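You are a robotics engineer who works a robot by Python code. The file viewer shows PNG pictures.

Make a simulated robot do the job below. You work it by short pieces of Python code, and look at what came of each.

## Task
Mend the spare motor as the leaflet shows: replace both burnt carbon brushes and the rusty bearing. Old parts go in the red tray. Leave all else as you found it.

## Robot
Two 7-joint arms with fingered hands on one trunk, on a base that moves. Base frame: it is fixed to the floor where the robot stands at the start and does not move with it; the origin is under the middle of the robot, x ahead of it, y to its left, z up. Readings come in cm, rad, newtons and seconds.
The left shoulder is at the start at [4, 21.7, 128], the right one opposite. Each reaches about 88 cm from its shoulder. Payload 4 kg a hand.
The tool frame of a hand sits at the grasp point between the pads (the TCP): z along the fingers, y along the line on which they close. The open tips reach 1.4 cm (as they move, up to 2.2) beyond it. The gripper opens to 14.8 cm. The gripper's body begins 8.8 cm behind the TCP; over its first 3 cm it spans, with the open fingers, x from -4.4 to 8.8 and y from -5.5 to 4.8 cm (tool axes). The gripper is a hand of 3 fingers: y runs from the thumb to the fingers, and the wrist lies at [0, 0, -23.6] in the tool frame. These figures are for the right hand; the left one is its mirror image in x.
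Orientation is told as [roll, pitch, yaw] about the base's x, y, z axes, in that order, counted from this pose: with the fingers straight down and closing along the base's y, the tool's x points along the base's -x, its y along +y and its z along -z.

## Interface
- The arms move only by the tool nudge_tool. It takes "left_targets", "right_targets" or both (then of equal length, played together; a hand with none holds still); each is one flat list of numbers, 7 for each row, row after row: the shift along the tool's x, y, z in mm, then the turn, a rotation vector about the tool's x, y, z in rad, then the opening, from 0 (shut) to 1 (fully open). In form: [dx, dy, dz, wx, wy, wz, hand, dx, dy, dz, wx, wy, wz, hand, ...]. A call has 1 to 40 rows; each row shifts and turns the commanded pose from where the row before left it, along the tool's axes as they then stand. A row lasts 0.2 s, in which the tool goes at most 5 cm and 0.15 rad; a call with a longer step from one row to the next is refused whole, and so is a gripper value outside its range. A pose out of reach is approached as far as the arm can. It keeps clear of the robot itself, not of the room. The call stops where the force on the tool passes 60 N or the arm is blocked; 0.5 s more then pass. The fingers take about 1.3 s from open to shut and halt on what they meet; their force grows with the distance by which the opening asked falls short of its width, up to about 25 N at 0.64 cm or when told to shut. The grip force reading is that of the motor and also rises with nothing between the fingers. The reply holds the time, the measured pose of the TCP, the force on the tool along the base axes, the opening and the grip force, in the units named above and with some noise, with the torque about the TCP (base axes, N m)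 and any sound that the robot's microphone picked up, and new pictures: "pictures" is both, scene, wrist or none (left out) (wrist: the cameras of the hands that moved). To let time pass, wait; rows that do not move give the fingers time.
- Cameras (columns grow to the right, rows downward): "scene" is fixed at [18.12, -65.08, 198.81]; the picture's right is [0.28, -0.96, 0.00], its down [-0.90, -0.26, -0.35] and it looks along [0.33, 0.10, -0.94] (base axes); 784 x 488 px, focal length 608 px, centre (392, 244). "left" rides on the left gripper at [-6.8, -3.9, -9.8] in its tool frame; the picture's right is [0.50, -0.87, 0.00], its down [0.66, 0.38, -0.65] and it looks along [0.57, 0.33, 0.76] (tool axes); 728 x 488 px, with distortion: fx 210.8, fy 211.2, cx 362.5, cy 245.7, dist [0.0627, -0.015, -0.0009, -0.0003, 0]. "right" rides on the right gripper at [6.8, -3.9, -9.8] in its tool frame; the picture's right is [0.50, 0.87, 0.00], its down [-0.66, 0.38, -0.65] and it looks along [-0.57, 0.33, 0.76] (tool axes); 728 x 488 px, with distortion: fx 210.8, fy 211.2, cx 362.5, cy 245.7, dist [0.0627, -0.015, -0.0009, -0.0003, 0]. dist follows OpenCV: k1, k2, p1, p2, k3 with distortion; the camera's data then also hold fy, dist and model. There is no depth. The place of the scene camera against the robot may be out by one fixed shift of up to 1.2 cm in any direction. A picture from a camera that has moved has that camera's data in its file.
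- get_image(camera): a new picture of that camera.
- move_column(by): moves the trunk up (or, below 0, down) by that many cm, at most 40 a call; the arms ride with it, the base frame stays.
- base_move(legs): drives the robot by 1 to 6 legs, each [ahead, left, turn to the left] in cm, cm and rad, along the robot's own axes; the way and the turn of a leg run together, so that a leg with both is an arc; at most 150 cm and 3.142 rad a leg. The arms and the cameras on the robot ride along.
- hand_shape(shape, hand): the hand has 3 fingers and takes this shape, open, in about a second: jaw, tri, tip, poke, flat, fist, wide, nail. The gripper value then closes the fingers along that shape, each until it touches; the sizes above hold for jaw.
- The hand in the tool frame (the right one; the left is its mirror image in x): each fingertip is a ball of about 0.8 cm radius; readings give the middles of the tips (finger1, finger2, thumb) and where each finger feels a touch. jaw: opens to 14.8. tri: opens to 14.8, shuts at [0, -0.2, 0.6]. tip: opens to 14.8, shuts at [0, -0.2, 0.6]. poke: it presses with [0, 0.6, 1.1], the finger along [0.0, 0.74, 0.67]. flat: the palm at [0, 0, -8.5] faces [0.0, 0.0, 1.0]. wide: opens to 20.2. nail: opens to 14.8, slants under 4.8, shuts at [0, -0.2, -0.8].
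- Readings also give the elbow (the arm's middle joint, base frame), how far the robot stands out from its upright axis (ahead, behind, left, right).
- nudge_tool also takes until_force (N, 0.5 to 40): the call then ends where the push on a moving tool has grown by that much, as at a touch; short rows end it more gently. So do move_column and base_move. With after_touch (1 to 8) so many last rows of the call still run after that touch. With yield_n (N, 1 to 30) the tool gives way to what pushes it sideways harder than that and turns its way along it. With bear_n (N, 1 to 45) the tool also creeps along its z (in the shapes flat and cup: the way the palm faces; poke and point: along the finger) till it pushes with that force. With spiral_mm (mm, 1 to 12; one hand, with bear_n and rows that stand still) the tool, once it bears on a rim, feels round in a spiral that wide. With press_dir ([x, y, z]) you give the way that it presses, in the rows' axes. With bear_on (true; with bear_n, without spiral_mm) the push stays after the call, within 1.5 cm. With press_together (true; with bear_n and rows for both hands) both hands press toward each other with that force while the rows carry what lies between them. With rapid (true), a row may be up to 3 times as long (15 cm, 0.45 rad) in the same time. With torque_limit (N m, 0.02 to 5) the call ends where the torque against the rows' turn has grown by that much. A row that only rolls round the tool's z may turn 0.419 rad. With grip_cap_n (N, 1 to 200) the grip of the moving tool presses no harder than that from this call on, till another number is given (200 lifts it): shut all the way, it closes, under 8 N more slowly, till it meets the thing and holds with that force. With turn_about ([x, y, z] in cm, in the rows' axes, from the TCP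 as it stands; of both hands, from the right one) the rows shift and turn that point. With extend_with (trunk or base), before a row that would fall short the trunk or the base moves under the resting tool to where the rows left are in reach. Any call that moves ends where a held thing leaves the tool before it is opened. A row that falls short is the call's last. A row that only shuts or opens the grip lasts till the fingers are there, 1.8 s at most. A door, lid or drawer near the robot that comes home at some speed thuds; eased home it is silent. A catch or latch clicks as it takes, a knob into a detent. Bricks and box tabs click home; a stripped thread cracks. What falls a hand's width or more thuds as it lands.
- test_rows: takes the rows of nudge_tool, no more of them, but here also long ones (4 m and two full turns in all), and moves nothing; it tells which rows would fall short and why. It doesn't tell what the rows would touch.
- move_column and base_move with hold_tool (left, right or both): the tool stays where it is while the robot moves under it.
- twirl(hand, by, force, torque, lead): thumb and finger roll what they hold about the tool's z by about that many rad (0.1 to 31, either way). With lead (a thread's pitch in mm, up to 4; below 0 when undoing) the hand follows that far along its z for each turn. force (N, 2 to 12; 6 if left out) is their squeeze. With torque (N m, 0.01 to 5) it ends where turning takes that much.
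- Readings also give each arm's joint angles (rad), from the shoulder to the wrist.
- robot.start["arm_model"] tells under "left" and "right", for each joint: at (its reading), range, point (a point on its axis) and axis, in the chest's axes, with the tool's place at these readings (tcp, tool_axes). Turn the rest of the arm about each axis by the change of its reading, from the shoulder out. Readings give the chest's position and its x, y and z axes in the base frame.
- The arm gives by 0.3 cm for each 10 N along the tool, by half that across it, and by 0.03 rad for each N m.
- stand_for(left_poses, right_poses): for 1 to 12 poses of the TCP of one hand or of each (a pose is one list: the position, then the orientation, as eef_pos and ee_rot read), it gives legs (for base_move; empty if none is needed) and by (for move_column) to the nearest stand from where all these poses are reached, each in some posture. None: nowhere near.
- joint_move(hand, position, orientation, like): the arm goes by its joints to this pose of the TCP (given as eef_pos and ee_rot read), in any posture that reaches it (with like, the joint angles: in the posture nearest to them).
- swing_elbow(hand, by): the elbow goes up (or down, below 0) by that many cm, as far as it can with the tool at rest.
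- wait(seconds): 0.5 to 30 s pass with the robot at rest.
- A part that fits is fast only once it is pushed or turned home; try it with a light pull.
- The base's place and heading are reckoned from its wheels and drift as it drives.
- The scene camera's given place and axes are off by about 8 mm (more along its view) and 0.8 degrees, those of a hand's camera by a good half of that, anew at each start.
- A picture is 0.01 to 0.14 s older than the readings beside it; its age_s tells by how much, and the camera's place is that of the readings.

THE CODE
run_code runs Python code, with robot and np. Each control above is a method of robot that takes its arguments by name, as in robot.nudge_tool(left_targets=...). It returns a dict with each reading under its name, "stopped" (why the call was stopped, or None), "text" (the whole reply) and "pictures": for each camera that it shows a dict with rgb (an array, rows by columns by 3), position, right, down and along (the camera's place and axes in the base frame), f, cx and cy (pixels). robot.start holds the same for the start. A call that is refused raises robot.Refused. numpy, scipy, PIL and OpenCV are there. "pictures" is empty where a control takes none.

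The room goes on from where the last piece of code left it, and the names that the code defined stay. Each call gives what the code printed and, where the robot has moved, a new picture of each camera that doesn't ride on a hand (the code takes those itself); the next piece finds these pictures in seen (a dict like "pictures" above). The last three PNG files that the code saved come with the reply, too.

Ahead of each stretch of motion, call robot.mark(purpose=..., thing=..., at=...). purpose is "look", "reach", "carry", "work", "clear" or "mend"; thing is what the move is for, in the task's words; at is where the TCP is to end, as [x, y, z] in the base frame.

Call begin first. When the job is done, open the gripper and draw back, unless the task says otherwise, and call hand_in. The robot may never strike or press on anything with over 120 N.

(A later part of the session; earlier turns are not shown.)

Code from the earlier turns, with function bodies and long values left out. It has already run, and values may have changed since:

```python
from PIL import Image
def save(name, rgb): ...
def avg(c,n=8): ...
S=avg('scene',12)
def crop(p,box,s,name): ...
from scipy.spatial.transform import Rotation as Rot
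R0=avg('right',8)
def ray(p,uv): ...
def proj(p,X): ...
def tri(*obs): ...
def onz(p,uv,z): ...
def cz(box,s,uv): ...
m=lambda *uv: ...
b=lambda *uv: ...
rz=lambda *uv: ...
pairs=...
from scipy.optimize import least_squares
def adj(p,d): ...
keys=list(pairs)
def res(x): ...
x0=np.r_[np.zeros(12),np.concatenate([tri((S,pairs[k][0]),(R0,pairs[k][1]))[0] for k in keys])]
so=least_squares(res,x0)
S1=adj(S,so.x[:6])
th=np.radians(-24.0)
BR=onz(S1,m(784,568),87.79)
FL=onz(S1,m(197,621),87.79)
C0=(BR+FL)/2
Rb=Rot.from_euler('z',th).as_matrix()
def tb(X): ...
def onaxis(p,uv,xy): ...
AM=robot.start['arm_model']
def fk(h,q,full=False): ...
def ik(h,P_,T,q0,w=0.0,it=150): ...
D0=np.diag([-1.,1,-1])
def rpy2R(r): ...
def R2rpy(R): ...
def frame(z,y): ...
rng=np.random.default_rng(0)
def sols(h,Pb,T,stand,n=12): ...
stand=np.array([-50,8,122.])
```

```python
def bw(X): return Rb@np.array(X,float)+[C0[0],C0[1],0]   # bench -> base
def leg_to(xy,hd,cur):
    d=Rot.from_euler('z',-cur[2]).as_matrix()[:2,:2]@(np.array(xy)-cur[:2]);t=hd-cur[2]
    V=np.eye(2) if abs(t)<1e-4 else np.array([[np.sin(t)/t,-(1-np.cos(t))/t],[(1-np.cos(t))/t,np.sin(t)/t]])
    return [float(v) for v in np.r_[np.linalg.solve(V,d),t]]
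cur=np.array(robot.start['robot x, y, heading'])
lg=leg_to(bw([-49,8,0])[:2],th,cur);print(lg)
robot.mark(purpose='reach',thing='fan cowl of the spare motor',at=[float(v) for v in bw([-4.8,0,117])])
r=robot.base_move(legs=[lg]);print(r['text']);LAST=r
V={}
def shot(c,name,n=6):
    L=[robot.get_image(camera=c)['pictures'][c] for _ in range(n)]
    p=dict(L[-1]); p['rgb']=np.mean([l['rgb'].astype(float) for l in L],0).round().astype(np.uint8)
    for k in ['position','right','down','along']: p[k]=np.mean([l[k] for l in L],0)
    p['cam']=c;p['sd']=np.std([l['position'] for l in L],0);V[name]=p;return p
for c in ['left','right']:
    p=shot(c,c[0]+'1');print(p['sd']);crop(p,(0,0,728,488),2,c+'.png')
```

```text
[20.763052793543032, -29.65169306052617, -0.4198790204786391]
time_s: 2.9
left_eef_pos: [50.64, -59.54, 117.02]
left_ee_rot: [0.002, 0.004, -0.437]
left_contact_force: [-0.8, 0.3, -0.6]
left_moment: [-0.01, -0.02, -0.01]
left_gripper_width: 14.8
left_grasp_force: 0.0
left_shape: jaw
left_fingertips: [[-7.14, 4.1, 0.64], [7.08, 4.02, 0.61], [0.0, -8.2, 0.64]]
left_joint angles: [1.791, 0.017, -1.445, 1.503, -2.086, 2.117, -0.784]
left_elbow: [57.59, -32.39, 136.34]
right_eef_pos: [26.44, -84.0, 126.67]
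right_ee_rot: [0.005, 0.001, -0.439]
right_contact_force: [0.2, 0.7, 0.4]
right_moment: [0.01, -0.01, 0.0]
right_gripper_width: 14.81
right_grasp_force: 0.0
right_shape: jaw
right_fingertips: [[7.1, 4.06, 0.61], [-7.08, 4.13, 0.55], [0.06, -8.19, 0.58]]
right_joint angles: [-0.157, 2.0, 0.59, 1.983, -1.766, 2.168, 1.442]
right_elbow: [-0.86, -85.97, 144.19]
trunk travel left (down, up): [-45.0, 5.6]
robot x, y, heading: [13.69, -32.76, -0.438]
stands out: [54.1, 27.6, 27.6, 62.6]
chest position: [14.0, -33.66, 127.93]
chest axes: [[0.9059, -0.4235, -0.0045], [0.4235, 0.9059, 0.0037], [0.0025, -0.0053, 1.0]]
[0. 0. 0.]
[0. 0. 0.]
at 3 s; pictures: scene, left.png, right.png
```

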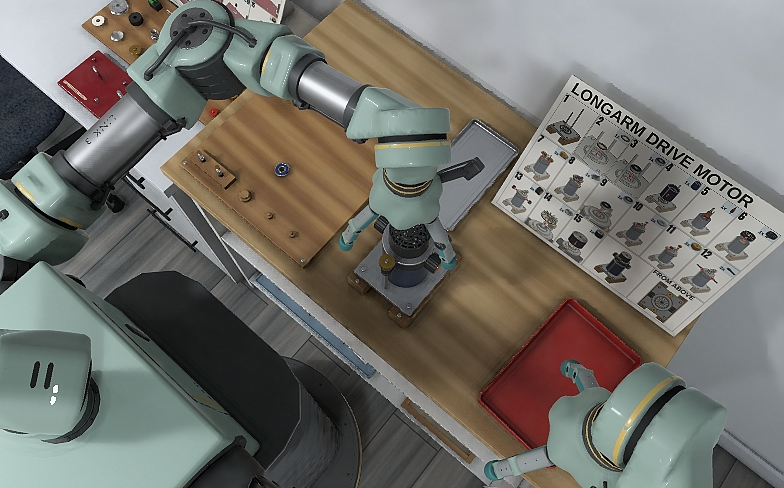

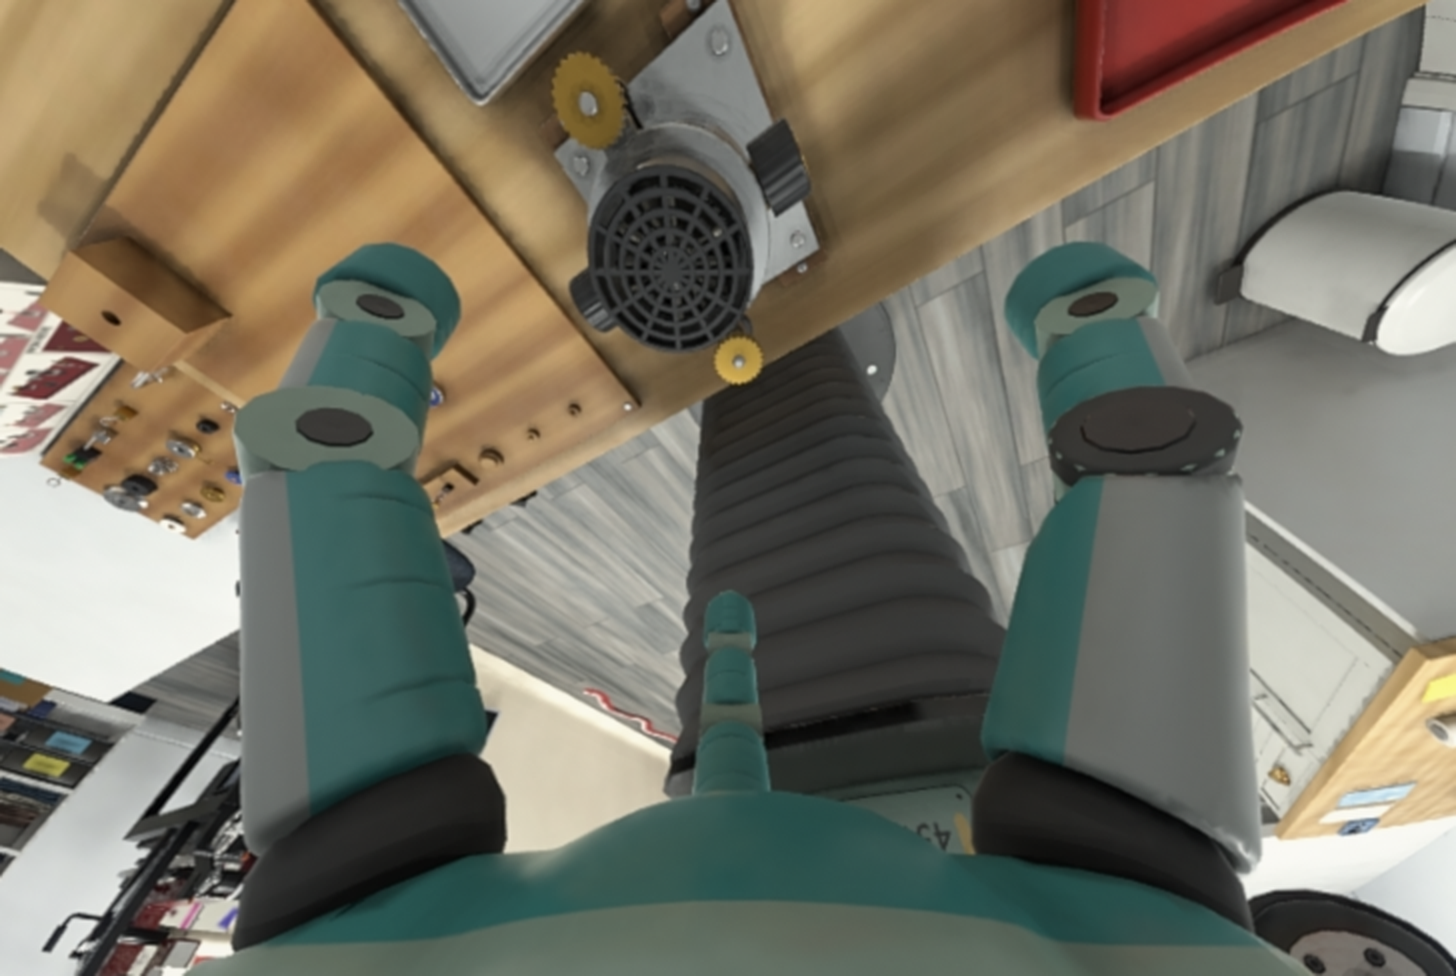

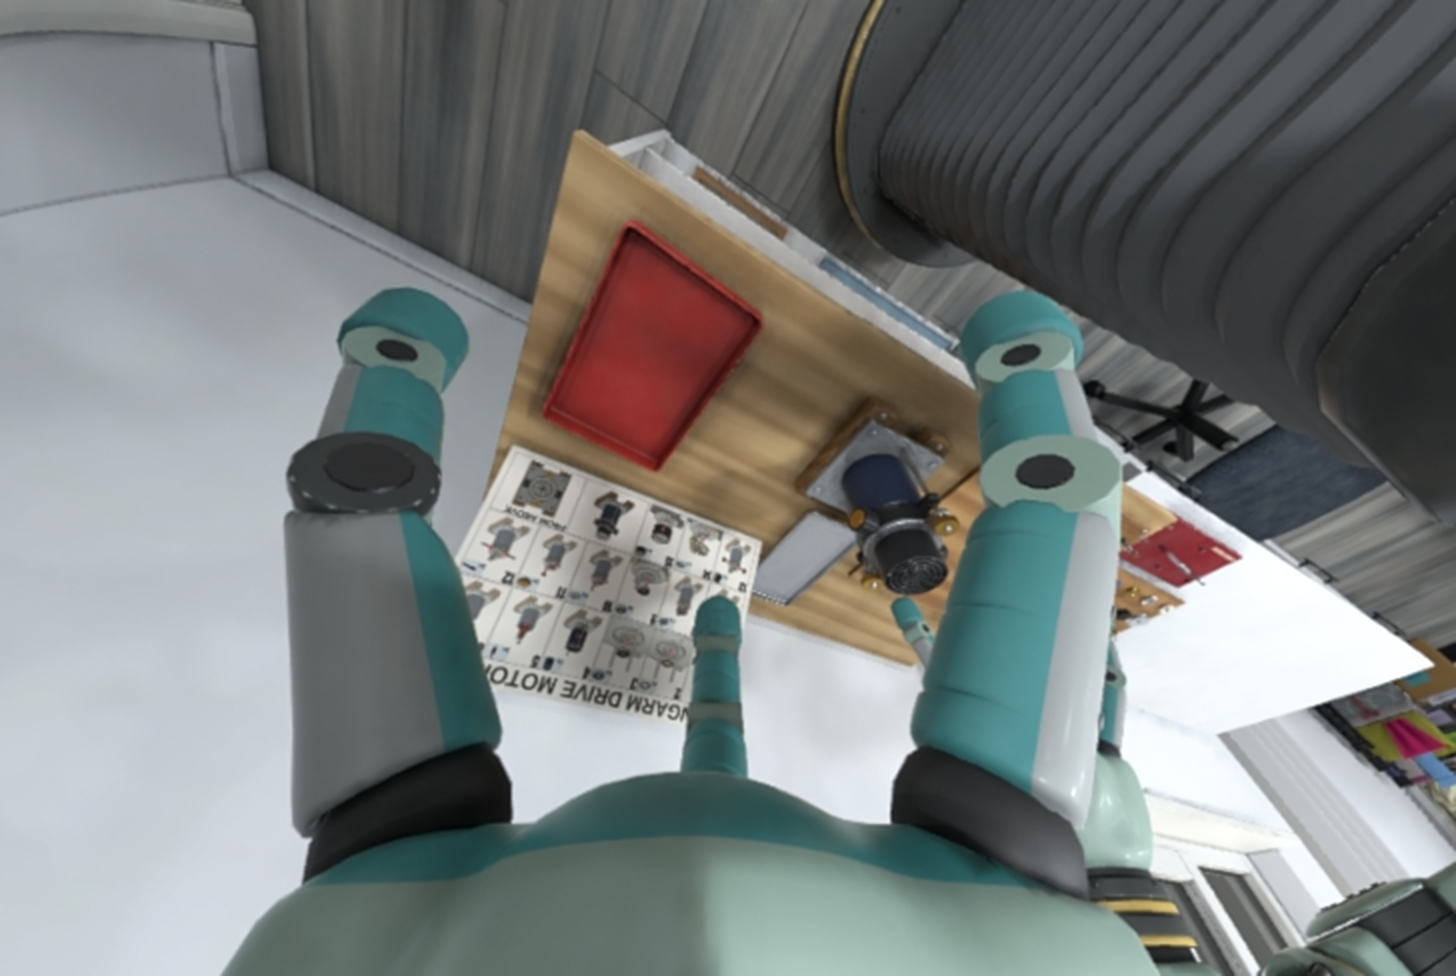

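```python
from PIL import ImageDraw
def zoom(p,box,s,name,pts=None,step=10,gamma=1.0):
    a=p['rgb'] if isinstance(p,dict) else p
    if gamma!=1: a=(255*(a/255.)**gamma).astype(np.uint8)
    im=Image.fromarray(a).crop(box); im=im.resize((int(im.width*s),int(im.height*s)),Image.BICUBIC);d=ImageDraw.Draw(im)
    for u in range((box[0]//step+1)*step,box[2],step):
        x=(u-box[0]+.5)*s;d.line([(x,0),(x,8)],fill=(255,255,0));d.text((x-9,9),str(u),fill=(255,255,0))
    for v in range((box[1]//step+1)*step,box[3],step):
        y=(v-box[1]+.5)*s;d.line([(0,y),(8,y)],fill=(255,255,0));d.text((10,y-5),str(v),fill=(255,255,0))
    if pts is not None:
        for u,v in np.atleast_2d(pts):
            x=(u-box[0]+.5)*s;y=(v-box[1]+.5)*s;d.ellipse([x-1.5,y-1.5,x+1.5,y+1.5],fill=(255,0,0))
    im.save(name)
zoom(V['l1'],(220,0,430,220),6,'a.png',gamma=.8)
zoom(V['r1'],(385,190,495,310),10,'b.png',gamma=.8)
S2=shot('scene','s1')
zoom(S2,(330,160,480,330),7,'c.png')
```

```text
at 3 s; pictures: a.png, b.png, c.png
```

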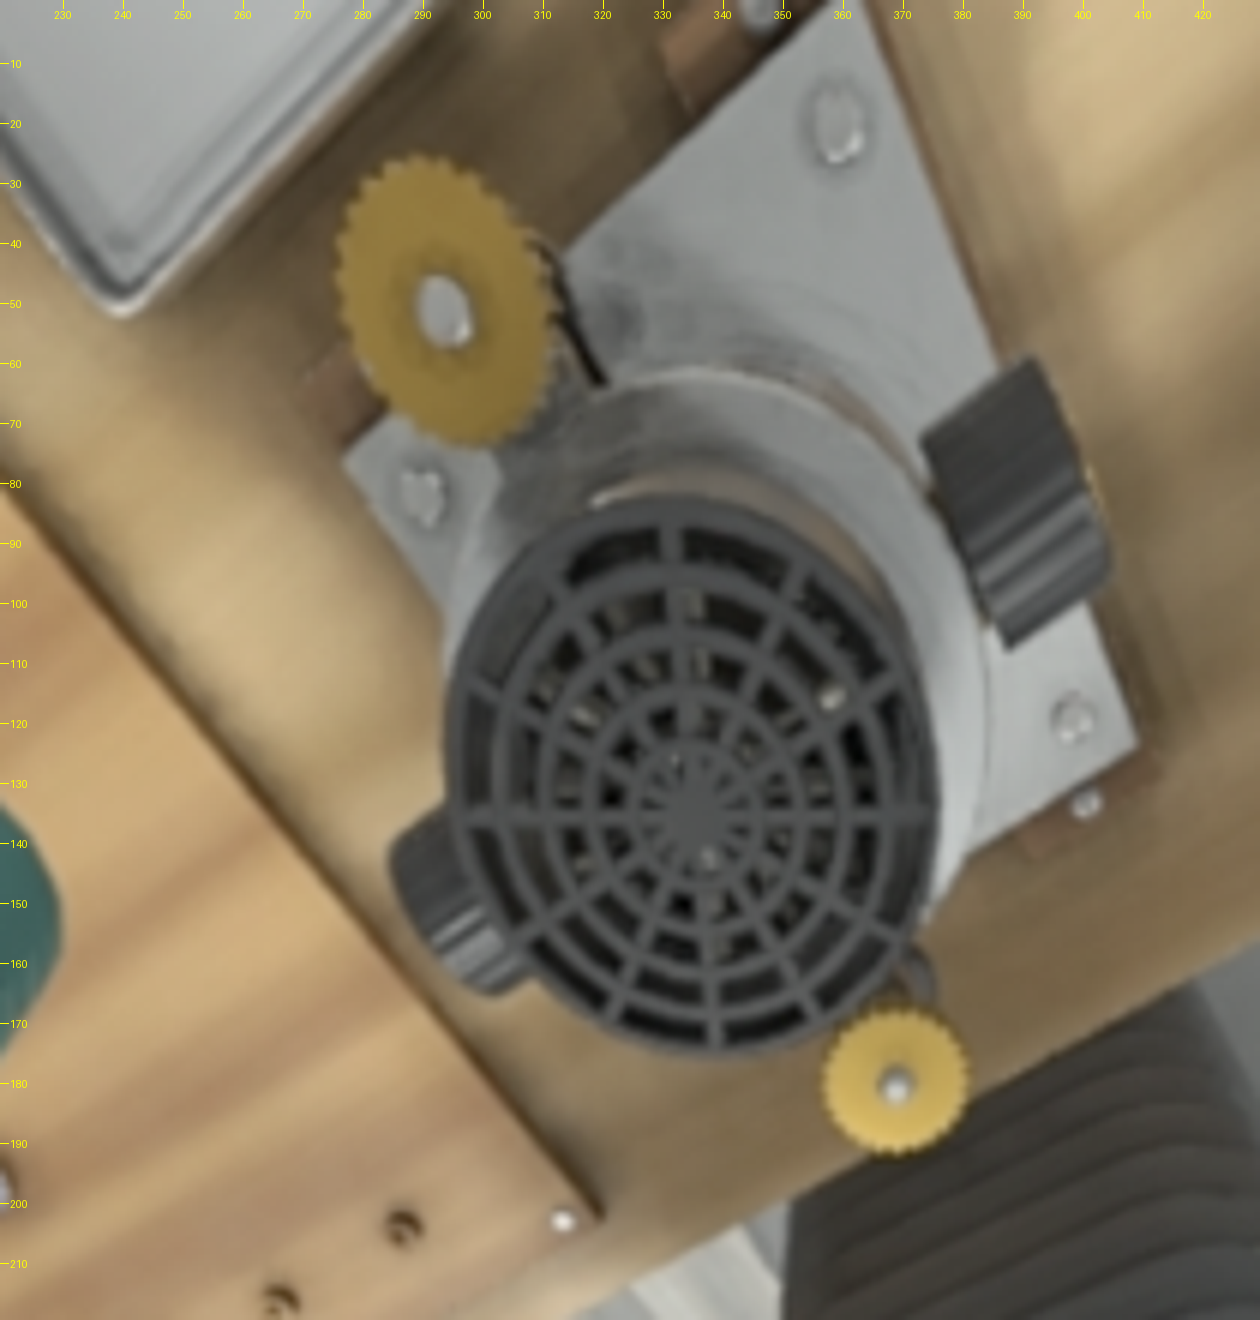

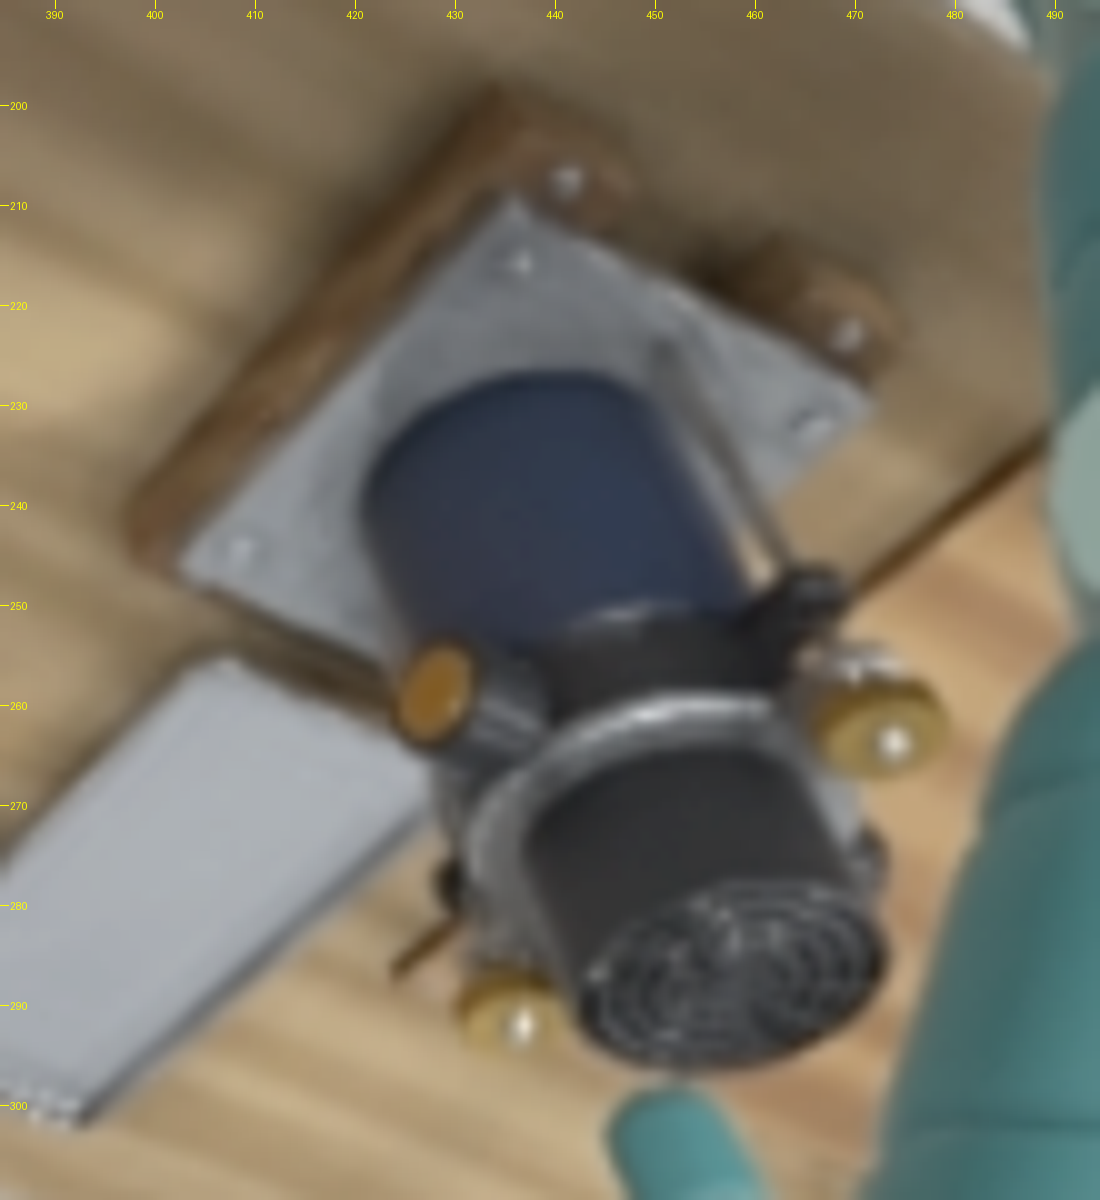

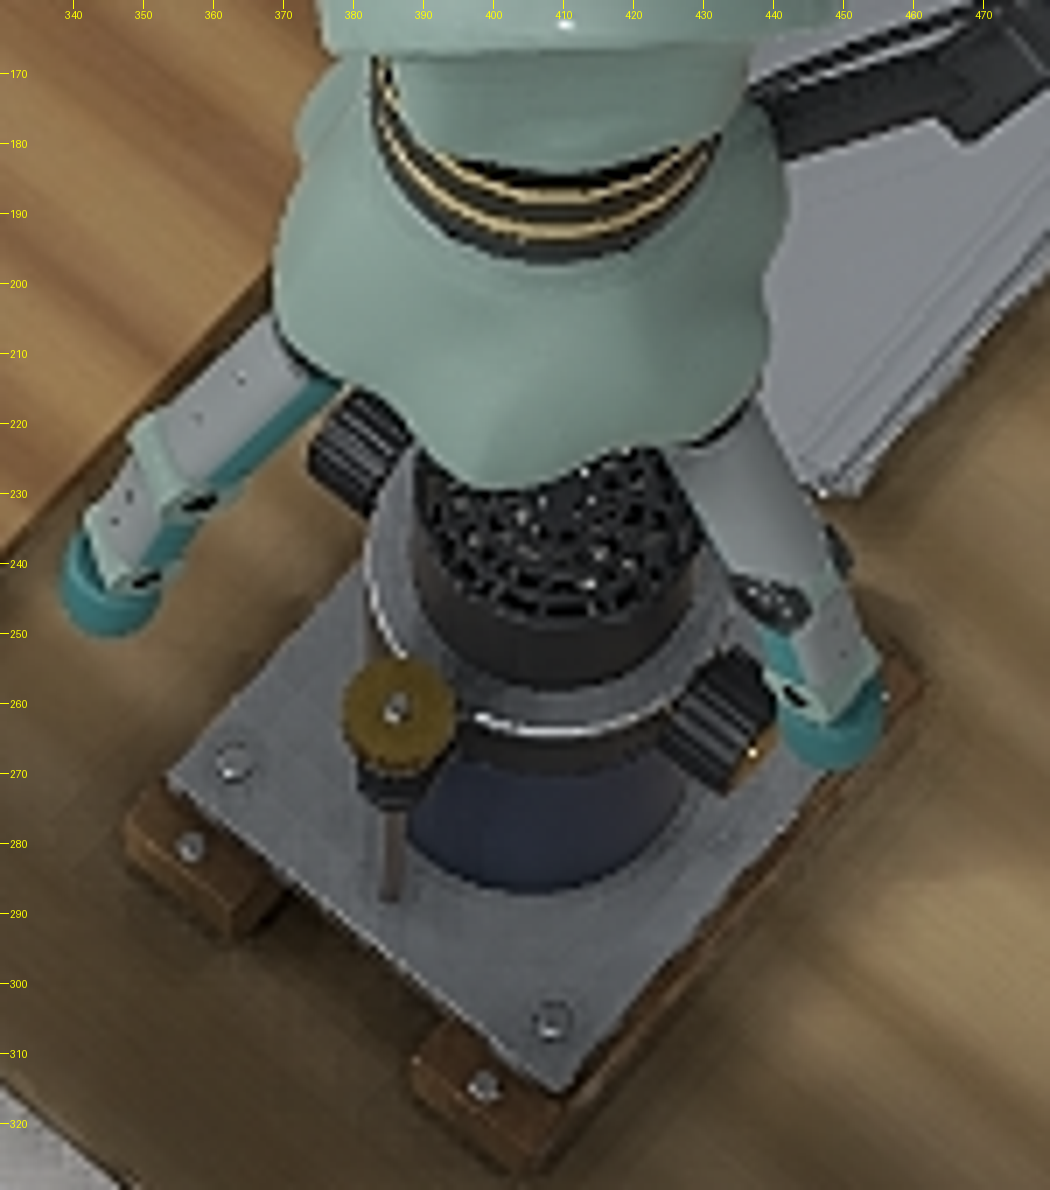

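```python
r=robot.get_image(camera='left');print({k:v for k,v in r.items() if k!='pictures'})
S['cam']='scene';R0['cam']='right';V['s0']=S;V['r0']=R0
EP={'s0':0,'r0':0,'l1':1,'r1':1}
OBS={}
def ob(v,**k):
    for n,uv in k.items(): OBS[(v,n)]=tuple(uv)
ob('s0',pFR=m(517,882),pFL=m(197,621),pBR=m(784,568),fFR=m(447,947),fFL=m(154,708),fBR=m(822,510),rodF=m(363,568),rodB=m(676,215),cowl=m(527,345),bFR=b(662,1078),bBR=b(1197,512),bFL=b(74,589),newb=b(559,622),hole=b(614,150),peg3=b(611,946),peg2=b(498,850),peg1=b(372,748),cFR=m(524,955),cFL=m(130,638),cBR=m(853,560))
ob('r0',pFR=rz(371,185),pFL=rz(587,396),pBL=rz(452,523),fFR=rz(425,153),fFL=rz(622,356),bFR=rz(831,478),bBR=rz(480,737),bFL=rz(1130,808),newb=rz(868,750),hole=rz(804,964),cFR=rz(366,135),cFL=rz(628,401))
z1=lambda *uv:cz((220,0),6,uv);z2=lambda *uv:cz((385,190),10,uv)
ob('l1',pBR=z1(838,125),pBL=z1(422,496),pFR=z1(1073,719),fFR=z1(1086,803),rodB=z1(443,311),rodF=z1(897,1088),cowl=z1(694,817),bFR=z1(563,1220),hole=(55.3,158.5),cFR=z1(1140,744),cBL=z1(341,461),peg3=z1(402,1229))
ob('r1',pFR=z2(519,263),pFL=z2(814,423),pBR=z2(240,548),fFR=z2(567,181),fFL=z2(848,334),rodF=z2(893,743),rodB=z2(523,1025),cowl=z2(733,975),cFR=z2(514,197),cFL=z2(877,405),cBR=z2(178,572))
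# symmetric landmarks share parameters
SYM={'p':(5.8,5.7,87.8),'f':(8.,5.2,86.4),'c':(7.,7.,87.6)}
PAR={'p':np.array([5.8,5.7,87.8]),'f':np.array([8.,5.2,86.4]),'c':np.array([7.,7.,87.6]),'rod':np.array([6.,104.]),'cowl':np.array([106.3]),'bz':np.array([84.6]),
 'scene':np.zeros(6),'left':np.zeros(6),'right':np.zeros(6),'ep0':np.array([C0[0],C0[1],th]),'ep1':np.array([C0[0],C0[1],th])}
AXP={'cowl'}
def pt(n,Q):
    if n[0] in 'pfc' and len(n)==3 and n[1] in 'FB' and n[2] in 'LR':
        a=Q[n[0]];return np.array([a[0]*(1 if n[1]=='B' else -1),a[1]*(1 if n[2]=='L' else -1),a[2]])
    if n in('rodF','rodB'): return np.array([Q['rod'][0]*(1 if n[3]=='B' else -1),0,Q['rod'][1]])
    if n in AXP: return np.array([0,0,Q[n][0]])
    if n in('bFR','bFL','bBR'): return np.r_[Q[n][:2],Q['bz'][0]]
    return Q[n]
def camB(v,Q=None):
    Q=Q or PAR;p=V[v];c=p['cam'];d=Q[c];e=Q['ep%d'%(0 if c=='scene' else EP[v])]
    R=np.stack([p['right'],p['down'],p['along']],1);pos=np.array(p['position'])+R@d[:3];R=R@Rot.from_rotvec(d[3:]).as_matrix()
    if 'n_'+v in Q: n=Q['n_'+v];pos=pos+n[:3];R=Rot.from_rotvec(n[3:]).as_matrix()@R
    E=Rot.from_euler('z',-e[2]).as_matrix();pos=E@(pos-[e[0],e[1],0]);R=E@R
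    q=dict(p);q.update(position=pos,right=R[:,0],down=R[:,1],along=R[:,2]);return q
EXTRA=[]
def BA(show=1.0,sig=0.4):
    for (v,n) in OBS:
        if V[v]['cam']!='scene' and 'n_'+v not in PAR: PAR['n_'+v]=np.zeros(6)
    names=sorted({n for v,n in OBS});use=[]
    for n in names:
        try: pt(n,PAR);use.append(n)
        except KeyError:
            o=[(camB(v),uv) for (v,k),uv in OBS.items() if k==n]
            if len(o)>1:
                X=tri(*o)[0];PAR[n]=X[:2] if n in('bFR','bFL','bBR') else (X[2:] if n in AXP else X);use.append(n)
    ks=list(PAR);ix=np.cumsum([0]+[len(PAR[k]) for k in ks]);x0=np.concatenate([PAR[k] for k in ks])
    un=lambda x:{k:x[ix[i]:ix[i+1]] for i,k in enumerate(ks)}
    byv={}
    for (v,n),uv in OBS.items():
        if n in use: byv.setdefault(v,[]).append((n,uv))
    eps=sorted(int(k[2:]) for k in ks if k.startswith('ep'))
    def f(x):
        Q=un(x);o=[]
        for v,l in byv.items():
            o.append(((proj(camB(v,Q),np.array([pt(n,Q) for n,_ in l]))-np.array([uv for _,uv in l]))/sig).ravel())
        o+=[Q['scene'][:3]/1.0,Q['scene'][3:]/.012]
        for c in('left','right'):o+=[Q[c][:3]/.5,Q[c][3:]/.015]
        for k in ks:
            if k.startswith('n_'):o+=[Q[k][:3]/.04,Q[k][3:]/.002]
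        for a,b_ in zip(eps,eps[1:]):o.append((Q['ep%d'%a]-Q['ep%d'%b_])/[1.5,1.5,.02])
        for g in EXTRA:o.append(np.atleast_1d(g(Q)))
        o.append((x-x0)/100)
        return np.concatenate(o)
    so=least_squares(f,x0,loss='soft_l1',f_scale=2,x_scale='jac');Q=un(so.x);PAR.update(Q)
    sd=un(np.sqrt(np.diag(np.linalg.inv(so.jac.T@so.jac))));print('cost',round(so.cost,1),'n',len(OBS))
    for v,l in byv.items():
        for n,uv in l:
            e=proj(camB(v),pt(n,PAR))-uv
            if np.linalg.norm(e)>show:print('  res',v,n,e)
    return sd
def rep(sd,ks=None):
    for k in ks or PAR:
        if k.startswith('n_'):continue
        if k in('left','right','scene'):print(k,PAR[k][:3],np.degrees(PAR[k][3:]),'+-',sd[k][:3],np.degrees(sd[k][3:]))
        elif k.startswith('ep'):print(k,PAR[k][:2],np.degrees(PAR[k][2]).round(2),'+-',sd[k][:2],np.degrees(sd[k][2]).round(2))
        else:print(k,PAR[k],'+-',sd[k])
sd=BA();rep(sd)
```

```text
{'stopped': None, 'text': 'taken', 'taken': ''}
cost 23.5 n 55
p [ 5.7   5.49 89.6 ] +- [0.08 0.07 0.69]
f [ 7.96  5.07 88.34] +- [0.11 0.07 0.7 ]
c [ 7.08  6.68 89.39] +- [0.09 0.09 0.69]
rod [  5.77 104.53] +- [0.08 0.54]
cowl [107.01] +- [0.52]
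bz [86.39] +- [0.75]
scene [0.68 0.52 1.81] [ 0.45  1.4  -0.17] +- [0.58 0.5  0.97] [0.19 0.2  0.4 ]
left [-0.43  0.02  0.29] [ 0.19 -0.46  0.28] +- [0.5 0.4 0.4] [0.16 0.34 0.4 ]
right [-0.2   0.23 -0.64] [0.16 0.13 0.06] +- [0.38 0.4  0.43] [0.26 0.32 0.33]
ep0 [ 54.9  -60.56] -24.02 +- [0.5  0.56] 0.44
ep1 [ 54.5  -60.22] -24.8 +- [0.48 0.45] 0.49
bBR [21.27 16.24] +- [0.31 0.24]
bFL [-11.2   48.63] +- [0.19 0.64]
bFR [-11.19  16.25] +- [0.16 0.22]
hole [16.65 44.   90.84] +- [0.26 0.62 0.72]
newb [ 0.35 32.49 86.84] +- [0.22 0.5  0.89]
peg3 [-8.54 21.32 86.63] +- [0.13 0.3  0.76]
at 3 s; pictures: none, as the robot has not moved
```

```python
def circ(c,r,ax=(0,0,1),n=48):
    ax=np.array(ax,float);ax/=np.linalg.norm(ax);u=np.cross(ax,[1,0,0] if abs(ax[0])<.9 else [0,1,0]);u/=np.linalg.norm(u);w=np.cross(ax,u)
    t=np.linspace(0,2*np.pi,n,endpoint=False);return np.array(c)+r*(np.outer(np.cos(t),u)+np.outer(np.sin(t),w))
c=camB('l1')
for uv in [(443,750),(942,817),(720,1058),(670,493)]:print(np.linalg.norm(onz(c,z1(*uv),107.0)[:2]))
def cyl(p,uv,r,c=(0,0)):
    o,d=ray(p,uv);o2=o[:2]-c;a=d[:2]@d[:2];b_=o2@d[:2];t=(-b_-np.sqrt(b_*b_-a*(o2@o2-r*r)))/a;return o+t*d
print(cyl(camB('r1'),z2(640,755),3.35),cyl(camB('s0'),m(520,550),3.35),cyl(camB('r1'),z2(650,712),4.4))
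print('capR face',tri((camB('r1'),z2(435,695)),(camB('s0'),m(727,607))))
o,d=ray(camB('r1'),z2(435,695));print(o-d*o[0]/d[0])
X=np.vstack([circ((0,0,107),3.35),circ((0,0,103.5),3.35),circ((0,0,102),4.4),circ((0,-6.4,100.3),1.4,(0,1,0),24),circ((0,-4.7,100.3),1.4,(0,1,0),24),circ((0,6.4,100.3),1.4,(0,1,0),24),circ((0,4.7,100.3),1.4,(0,1,0),24)])
zoom(V['l1'],(260,10,430,200),6,'a.png',proj(camB('l1'),X),gamma=.8)
zoom(V['r1'],(385,190,495,310),9,'b.png',proj(camB('r1'),X),gamma=.8)
zoom(V['s0'],(360,190,460,300),9,'c.png',proj(camB('s0'),X),gamma=.8)
```

```text
3.3980382659457224
3.4344079987270577
3.395150226207992
3.4339204843559368
[ -1.82  -2.81 102.99] [ -2.56  -2.16 102.69] [ -2.82  -3.38 102.75]
capR face (array([  0.05,  -6.57, 101.17]), [0.08, 0.08])
[  0.    -6.76 101.38]
at 3 s; pictures: a.png, b.png, c.png
```

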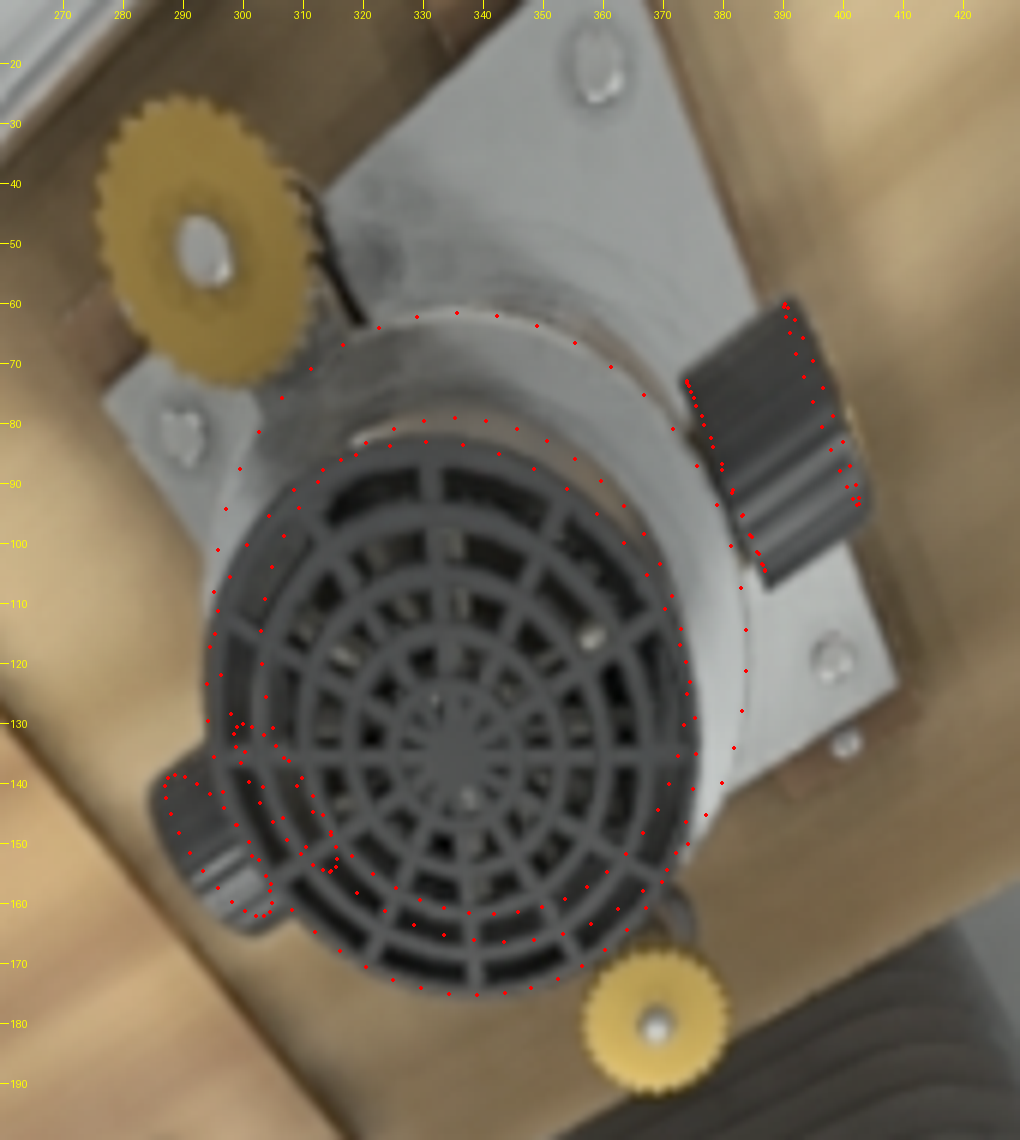

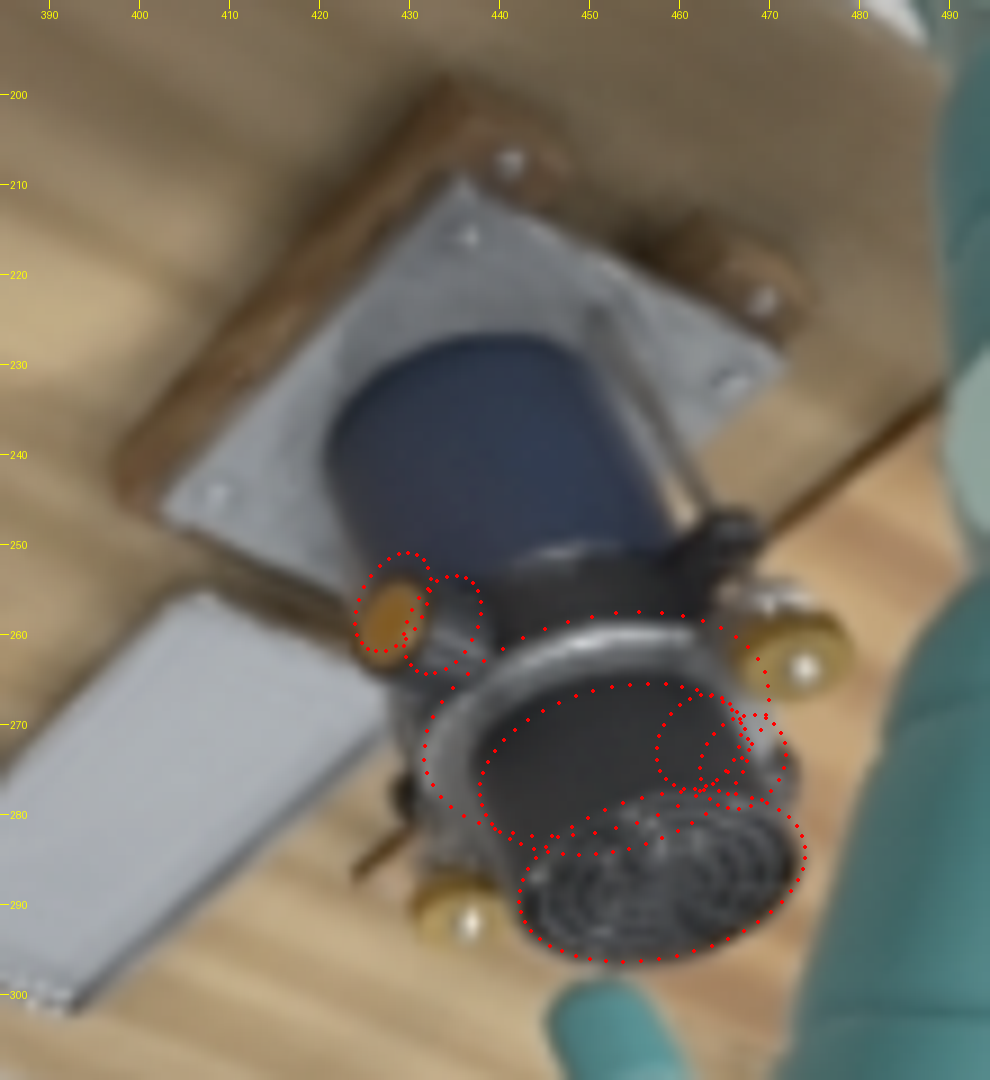

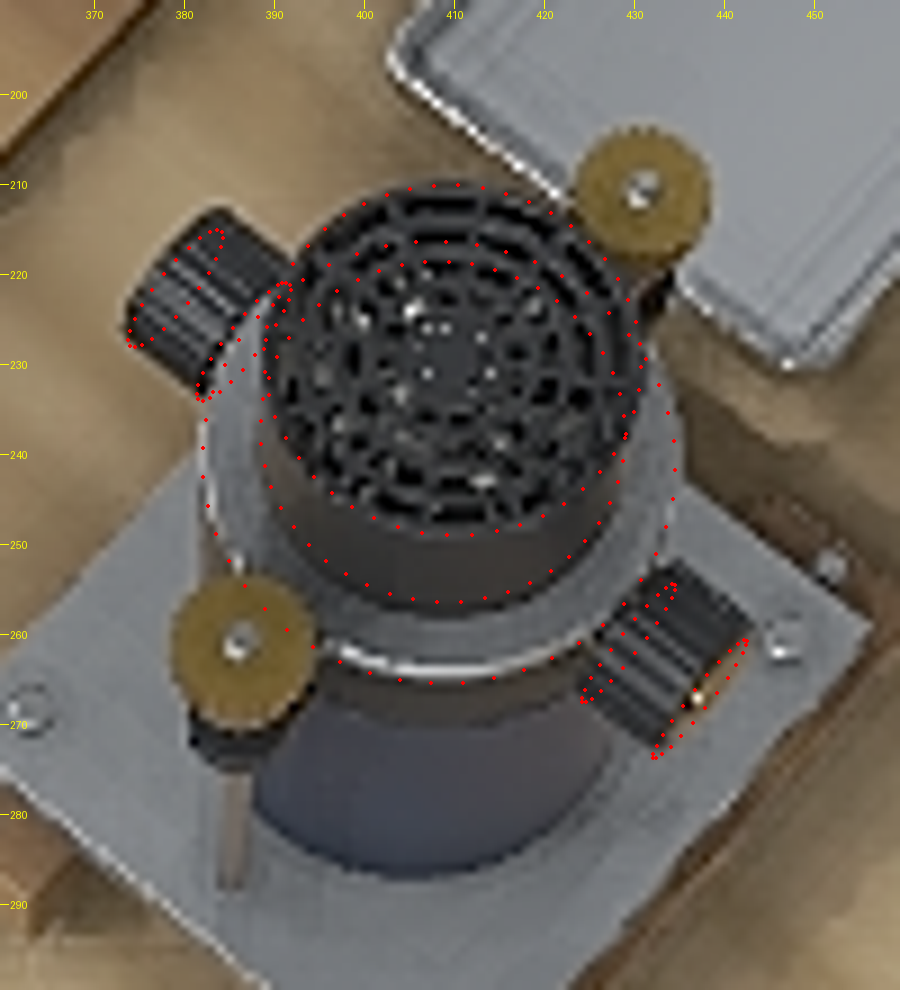

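```python
from scipy.spatial.transform import Slerp
EPN=1
def E_():
    e=PAR['ep%d'%EPN];return Rot.from_euler('z',e[2]).as_matrix(),np.array([e[0],e[1],0])
def bw(X): R,t=E_();return R@np.array(X,float)+t
def tb(X): R,t=E_();return R.T@(np.array(X,float)-t)
def pose(h,r=None):
    r=r or LAST;R,t=E_();return tb(r[h+'_eef_pos']),R.T@rpy2R(r[h+'_ee_rot'])
def down(yaw): return Rot.from_euler('z',yaw,degrees=True).as_matrix()@D0
def rollz(R,deg): return R@Rot.from_euler('z',deg,degrees=True).as_matrix()
def mark(purpose,thing,X): robot.mark(purpose=purpose,thing=thing,at=[round(float(v),2) for v in bw(X)])
GR={'left':1.0,'right':1.0}
def show(r,hs=('left','right'),txt=False):
    global LAST;LAST=r;R,t=E_()
    ex=[l for l in r['text'].split('\n') if not l.startswith(('left_eef','left_ee_','left_contact','left_moment','left_gripper_w','left_grasp_f','left_shape','left_fingertips','left_joint','left_elbow','right_eef','right_ee_','right_contact','right_moment','right_gripper_w','right_grasp_f','right_shape','right_fingertips','right_joint','right_elbow','trunk travel','robot x','stands out','chest'))]
    print('|'.join(ex),'| stopped:',r['stopped'])
    for h in hs:
        p,T=pose(h,r);print(' ',h,'p',p,'z',T[:,2].round(3).tolist(),'y',T[:,1].round(3).tolist(),'F',R.T@np.array(r[h+'_contact_force']),'M',R.T@np.array(r[h+'_moment']),'w',r[h+'_gripper_width'],'g',r[h+'_grasp_force'],'\n     q',r[h+'_joint angles'],'tips',r[h+'_fingertips'])
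    return r
def dense(h,wps,v=4.,w=.125,blend=3.,start=None):
    p0,R0_=start or pose(h);Ps=[p0];Rs=[R0_];G=[GR[h]]
    for wp in wps:
        Ps.append(np.array(wp[0],float) if wp[0] is not None else Ps[-1]);Rs.append(wp[1] if len(wp)>1 and wp[1] is not None else Rs[-1]);G.append(wp[2] if len(wp)>2 and wp[2] is not None else G[-1])
    Ps=np.array(Ps);Rs=Rot.from_matrix(np.array(Rs))
    dur=[max(np.linalg.norm(Ps[i+1]-Ps[i])/(wps[i][3] if len(wps[i])>3 else v),(Rs[i].inv()*Rs[i+1]).magnitude()/w,abs(G[i+1]-G[i])/.16,.3) for i in range(len(wps))]
    return Ps,Rs,np.array(G),np.r_[0,np.cumsum(dur)]
def sample(D,n,sm=1.6):
    Ps,Rs,G,T=D;T=T/T[-1]*(n-sm);out=[];sl=Slerp(T,Rs)
    for k in range(n+1):
        ts=np.clip(k-np.linspace(0,sm,9),0,T[-1])
        out.append((np.array([np.interp(ts,T,Ps[:,j]).mean() for j in range(3)]),sl(ts).mean().as_matrix(),float(np.interp(ts,T,G).mean())))
    return out
def torows(sm):
    rows=[]
    for (p,R,_),(p2,R2,g) in zip(sm,sm[1:]): rows+=list(R.T@(p2-p)*10)+list(Rot.from_matrix(R.T@R2).as_rotvec())+[min(1,max(0,g))]
    return [float(x) for x in rows]
def build(L=None,R=None,sm=1.6,**k):
    D={h:dense(h,w,**k) for h,w in(('left',L),('right',R)) if w};n=int(np.ceil(max(d[3][-1] for d in D.values())+sm))
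    return {h+'_targets':torows(sample(d,n,sm)) for h,d in D.items()},n
def test(L=None,R=None,**k):
    a,n=build(L,R,**k);print(n,'rows:',robot.test_rows(**{h:v[:280] for h,v in a.items()})['text'])
def go(L=None,R=None,v=4.,w=.125,sm=1.6,hold=0,**kw):
    a,n=build(L,R,v=v,w=w,sm=sm)
    for h in a: a[h]+=[0,0,0,0,0,0,a[h][-1]]*hold
    n+=hold
    for i in range(0,n,40):
        r=robot.nudge_tool(**{h:x[i*7:(i+40)*7] for h,x in a.items()},**kw)
        if r['stopped']:break
    for h in a:GR[h[:-8]]=a[h][-1]
    return show(r,[h[:-8] for h in a])
def rows(h,rs,**kw):
    r=robot.nudge_tool(**{h+'_targets':[float(x) for row in rs for x in row]},**kw);GR[h]=float(rs[-1][6]);return show(r,[h])
def snap(c,name,n=6):
    p=shot(c,name,n);EP[name]=EPN;p['tool']=(np.array(LAST[c+'_eef_pos']),rpy2R(LAST[c+'_ee_rot'])) if c!='scene' else None;return p
mark('reach','right brush cap',[0,-19,101.2])
r=show(robot.hand_shape(shape='tip',hand='right'))
p=snap('right','r1b');crop(p,(0,0,728,488),1.5,'a.png')
```

```text
time_s: 3.8 | stopped: None
  left p [ -4.03  -0.73 117.16] z [-0.002, 0.001, -1.0] y [0.002, 1.0, 0.001] F [-0.54 -0.03 -0.3 ] M [-0.    0.01 -0.02] w 14.8 g 0.0 
     q [1.791, 0.017, -1.443, 1.504, -2.086, 2.117, -0.78] tips [[-7.14, 4.1, 0.64], [7.08, 4.02, 0.61], [0.0, -8.2, 0.64]]
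  right p [-15.61 -33.28 126.72] z [0.001, 0.002, -1.0] y [0.007, 1.0, 0.002] F [ 0.19  0.31 -0.4 ] M [ 0.02 -0.02  0.01] w 14.81 g 0.0 
     q [-0.155, 2.0, 0.59, 1.986, -1.766, 2.168, 1.443] tips [[7.1, 4.06, 0.61], [-7.08, 4.13, 0.55], [0.06, -8.19, 0.58]]
at 4 s; pictures: scene, a.png
```

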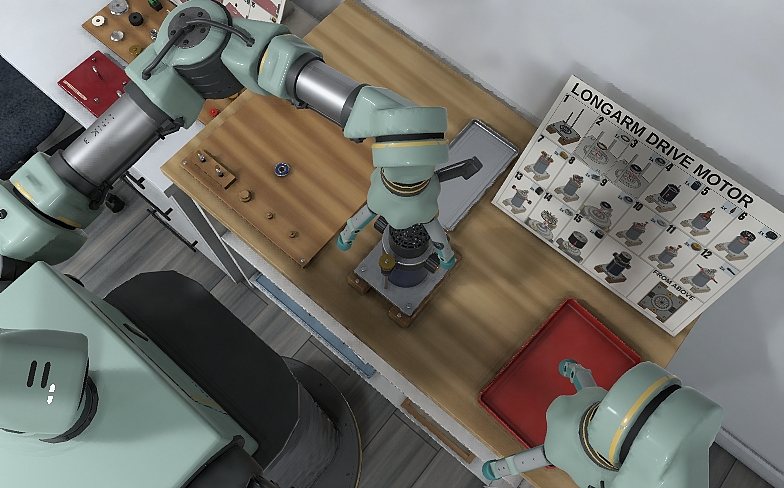

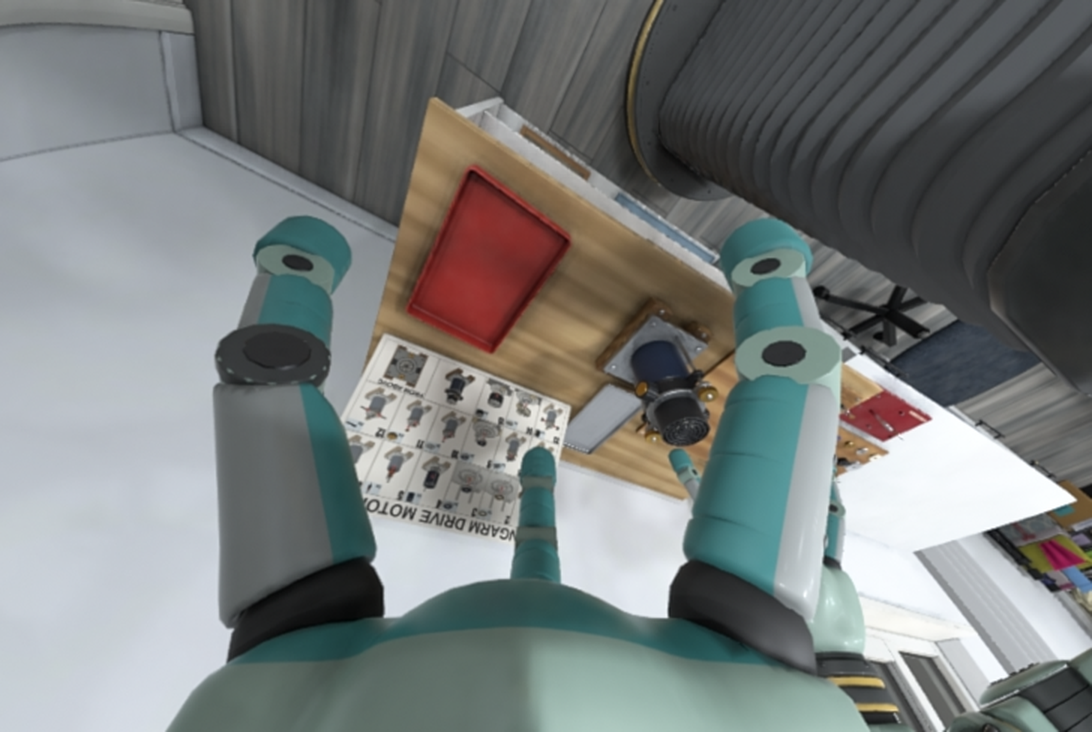

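```python
RC=frame([0,1,0],[np.sin(np.pi/3),0,.5])
Lw=[([0,0,112],down(-60),.68)];Rw=[([0,-19,101.2],RC,.42)]
test(Lw,Rw)
```

```text
17 rows: right hand would fall short: row 13, 14, 15, 16, 17 (row 13: joint 1 at its end (1 is at the shoulder); short by 1.0 cm and 0.052 rad; another posture of the arm reaches the last pose; with extend_with the robot looks for a place from which the rows are in reach)
left fingertips at the last pose, as now bent (base frame): [[59.2, -66.9, 111.5], [57.9, -52.7, 111.5], [46.3, -60.9, 111.5]]
right fingertips at the last pose, as now bent (base frame): [[46.7, -76.7, 109.6], [53.1, -79.6, 97.3], [40.2, -73.7, 97.3]]
at 4 s; pictures: scene
```

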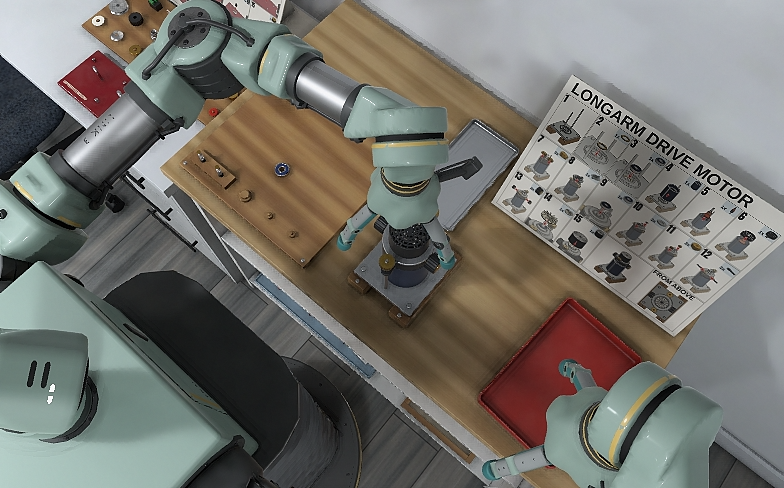

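```python
def chest(r=None):
    r=r or LAST;R,t=E_();return tb(r['chest position']),R.T@np.array(r['chest axes']).T
print(chest())
def sols(h,Pb,T,n=12,dz=0,ch=None):
    c,Rc=ch or chest();c=c+[0,0,dz];rg=np.array(AM[h]['range']);out=[]
    for i in range(n):
        q,e=ik(h,Rc.T@(np.array(Pb)-c),Rc.T@T,LAST[h+'_joint angles'] if i==0 else rng.uniform(rg[:,0],rg[:,1]),w=0.2,it=100)
        if e<0.01 and not any(np.abs(q-o[0]).max()<0.3 for o in out):
            out.append((q,np.minimum(q-rg[:,0],rg[:,1]-q).min(),Rc@fk(h,q,True)[2][3]+c));print('   ',*out[-1])
    return out
for nm,T in[('60',RC),('down',frame([0,1,0],[0,0,1])),('up',frame([0,1,0],[0,0,-1]))]:
  for y in(-19,-6):
    print(nm,y);sols('right',[0,y,101.2],T,14)
```

```text
(array([-48.01,   7.24, 128.01]), array([[ 1.,  0.,  0.],
       [-0.,  1., -0.],
       [-0.,  0.,  1.]]))
60 -19
    [ 0.94  0.93 -1.39  1.01 -0.68  1.81  1.58] 0.9765663162103628 [-24.7  -41.63 114.23]
    [ 0.69  0.84 -0.81  1.01 -1.09  1.9   1.75] 0.960465438430107 [-26.57 -40.07 109.47]
    [ 1.2   0.91 -1.93  1.01 -2.35 -1.82 -0.63] 0.508117567032591 [-22.18 -41.39 118.14]
60 -6
    [ 0.43  0.39 -0.08  1.35  2.6  -1.94  0.3 ] 0.2649784800199537 [-27.77 -27.88  98.56]
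    [ 1.3   0.81 -2.07  1.35 -2.4  -1.33 -0.96] 0.4651956888150792 [-18.95 -38.88 119.49]
    [ 0.84  0.84 -1.24  1.35 -0.61  1.3   1.89] 1.1103257687481998 [-24.17 -39.43 111.14]
down -19
    [ 1.19  0.91 -1.9   1.01 -2.37 -1.82 -1.66] 0.4901898633768287 [-22.32 -41.44 117.95]
    [ 0.57  0.72 -0.4   1.01 -1.47  2.07  0.78] 0.7937741719637037 [-27.06 -37.42 105.86]
    [ 0.7   0.85 -0.84  1.01 -1.06  1.89  0.7 ] 0.9695584979091298 [-26.48 -40.22 109.76]
    [ 0.96  0.93 -1.42  1.01 -0.66  1.81  0.52] 0.9761612937293116 [-24.55 -41.66 114.5 ]
down -6
    [ 0.91  0.85 -1.37  1.35 -0.51  1.29  0.78] 1.1674981694955697 [-23.46 -39.7  112.48]
    [ 1.28  0.82 -2.03  1.35 -2.43 -1.32 -1.99] 0.42970886530568686 [-19.25 -39.05 119.07]
    [ 0.43  0.38 -0.06  1.35  2.59 -1.95 -0.73] 0.2690606180243056 [-27.74 -27.6   98.45]
    [ 0.69  0.78 -0.94  1.35 -0.86  1.37  0.98] 1.1675018072369723 [-25.7  -38.21 107.9 ]
    [ 0.47  0.55 -0.35  1.35 -1.47  1.69  1.15] 0.9481503784507452 [-27.79 -32.34 101.07]
up -19
    [ 1.2   0.91 -1.94  1.01 -2.35 -1.82  1.47] 0.5124414851819705 [-22.15 -41.38 118.19]
    [ 0.61  0.78 -0.56  1.01 -1.3   1.99 -2.38] 0.6189250826129937 [-26.99 -38.69 107.32]
    [ 0.99  0.93 -1.49  1.01 -0.61  1.8  -2.65] 0.3553717874036635 [-24.28 -41.71 115.02]
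up -6
    [ 0.45  0.49 -0.24  1.35  2.65 -1.78  2.26] 0.2074921583821645 [-27.89 -30.74 100.  ]
    [ 0.49  0.59 -0.44  1.35 -1.36  1.62 -2.  ] 0.994752100143411 [-27.63 -33.59 102.06]
    [ 1.3   0.81 -2.07  1.35 -2.39 -1.33  1.13] 0.46948214514484565 [-18.91 -38.86 119.54]
at 4 s; pictures: none, as the robot has not moved
```

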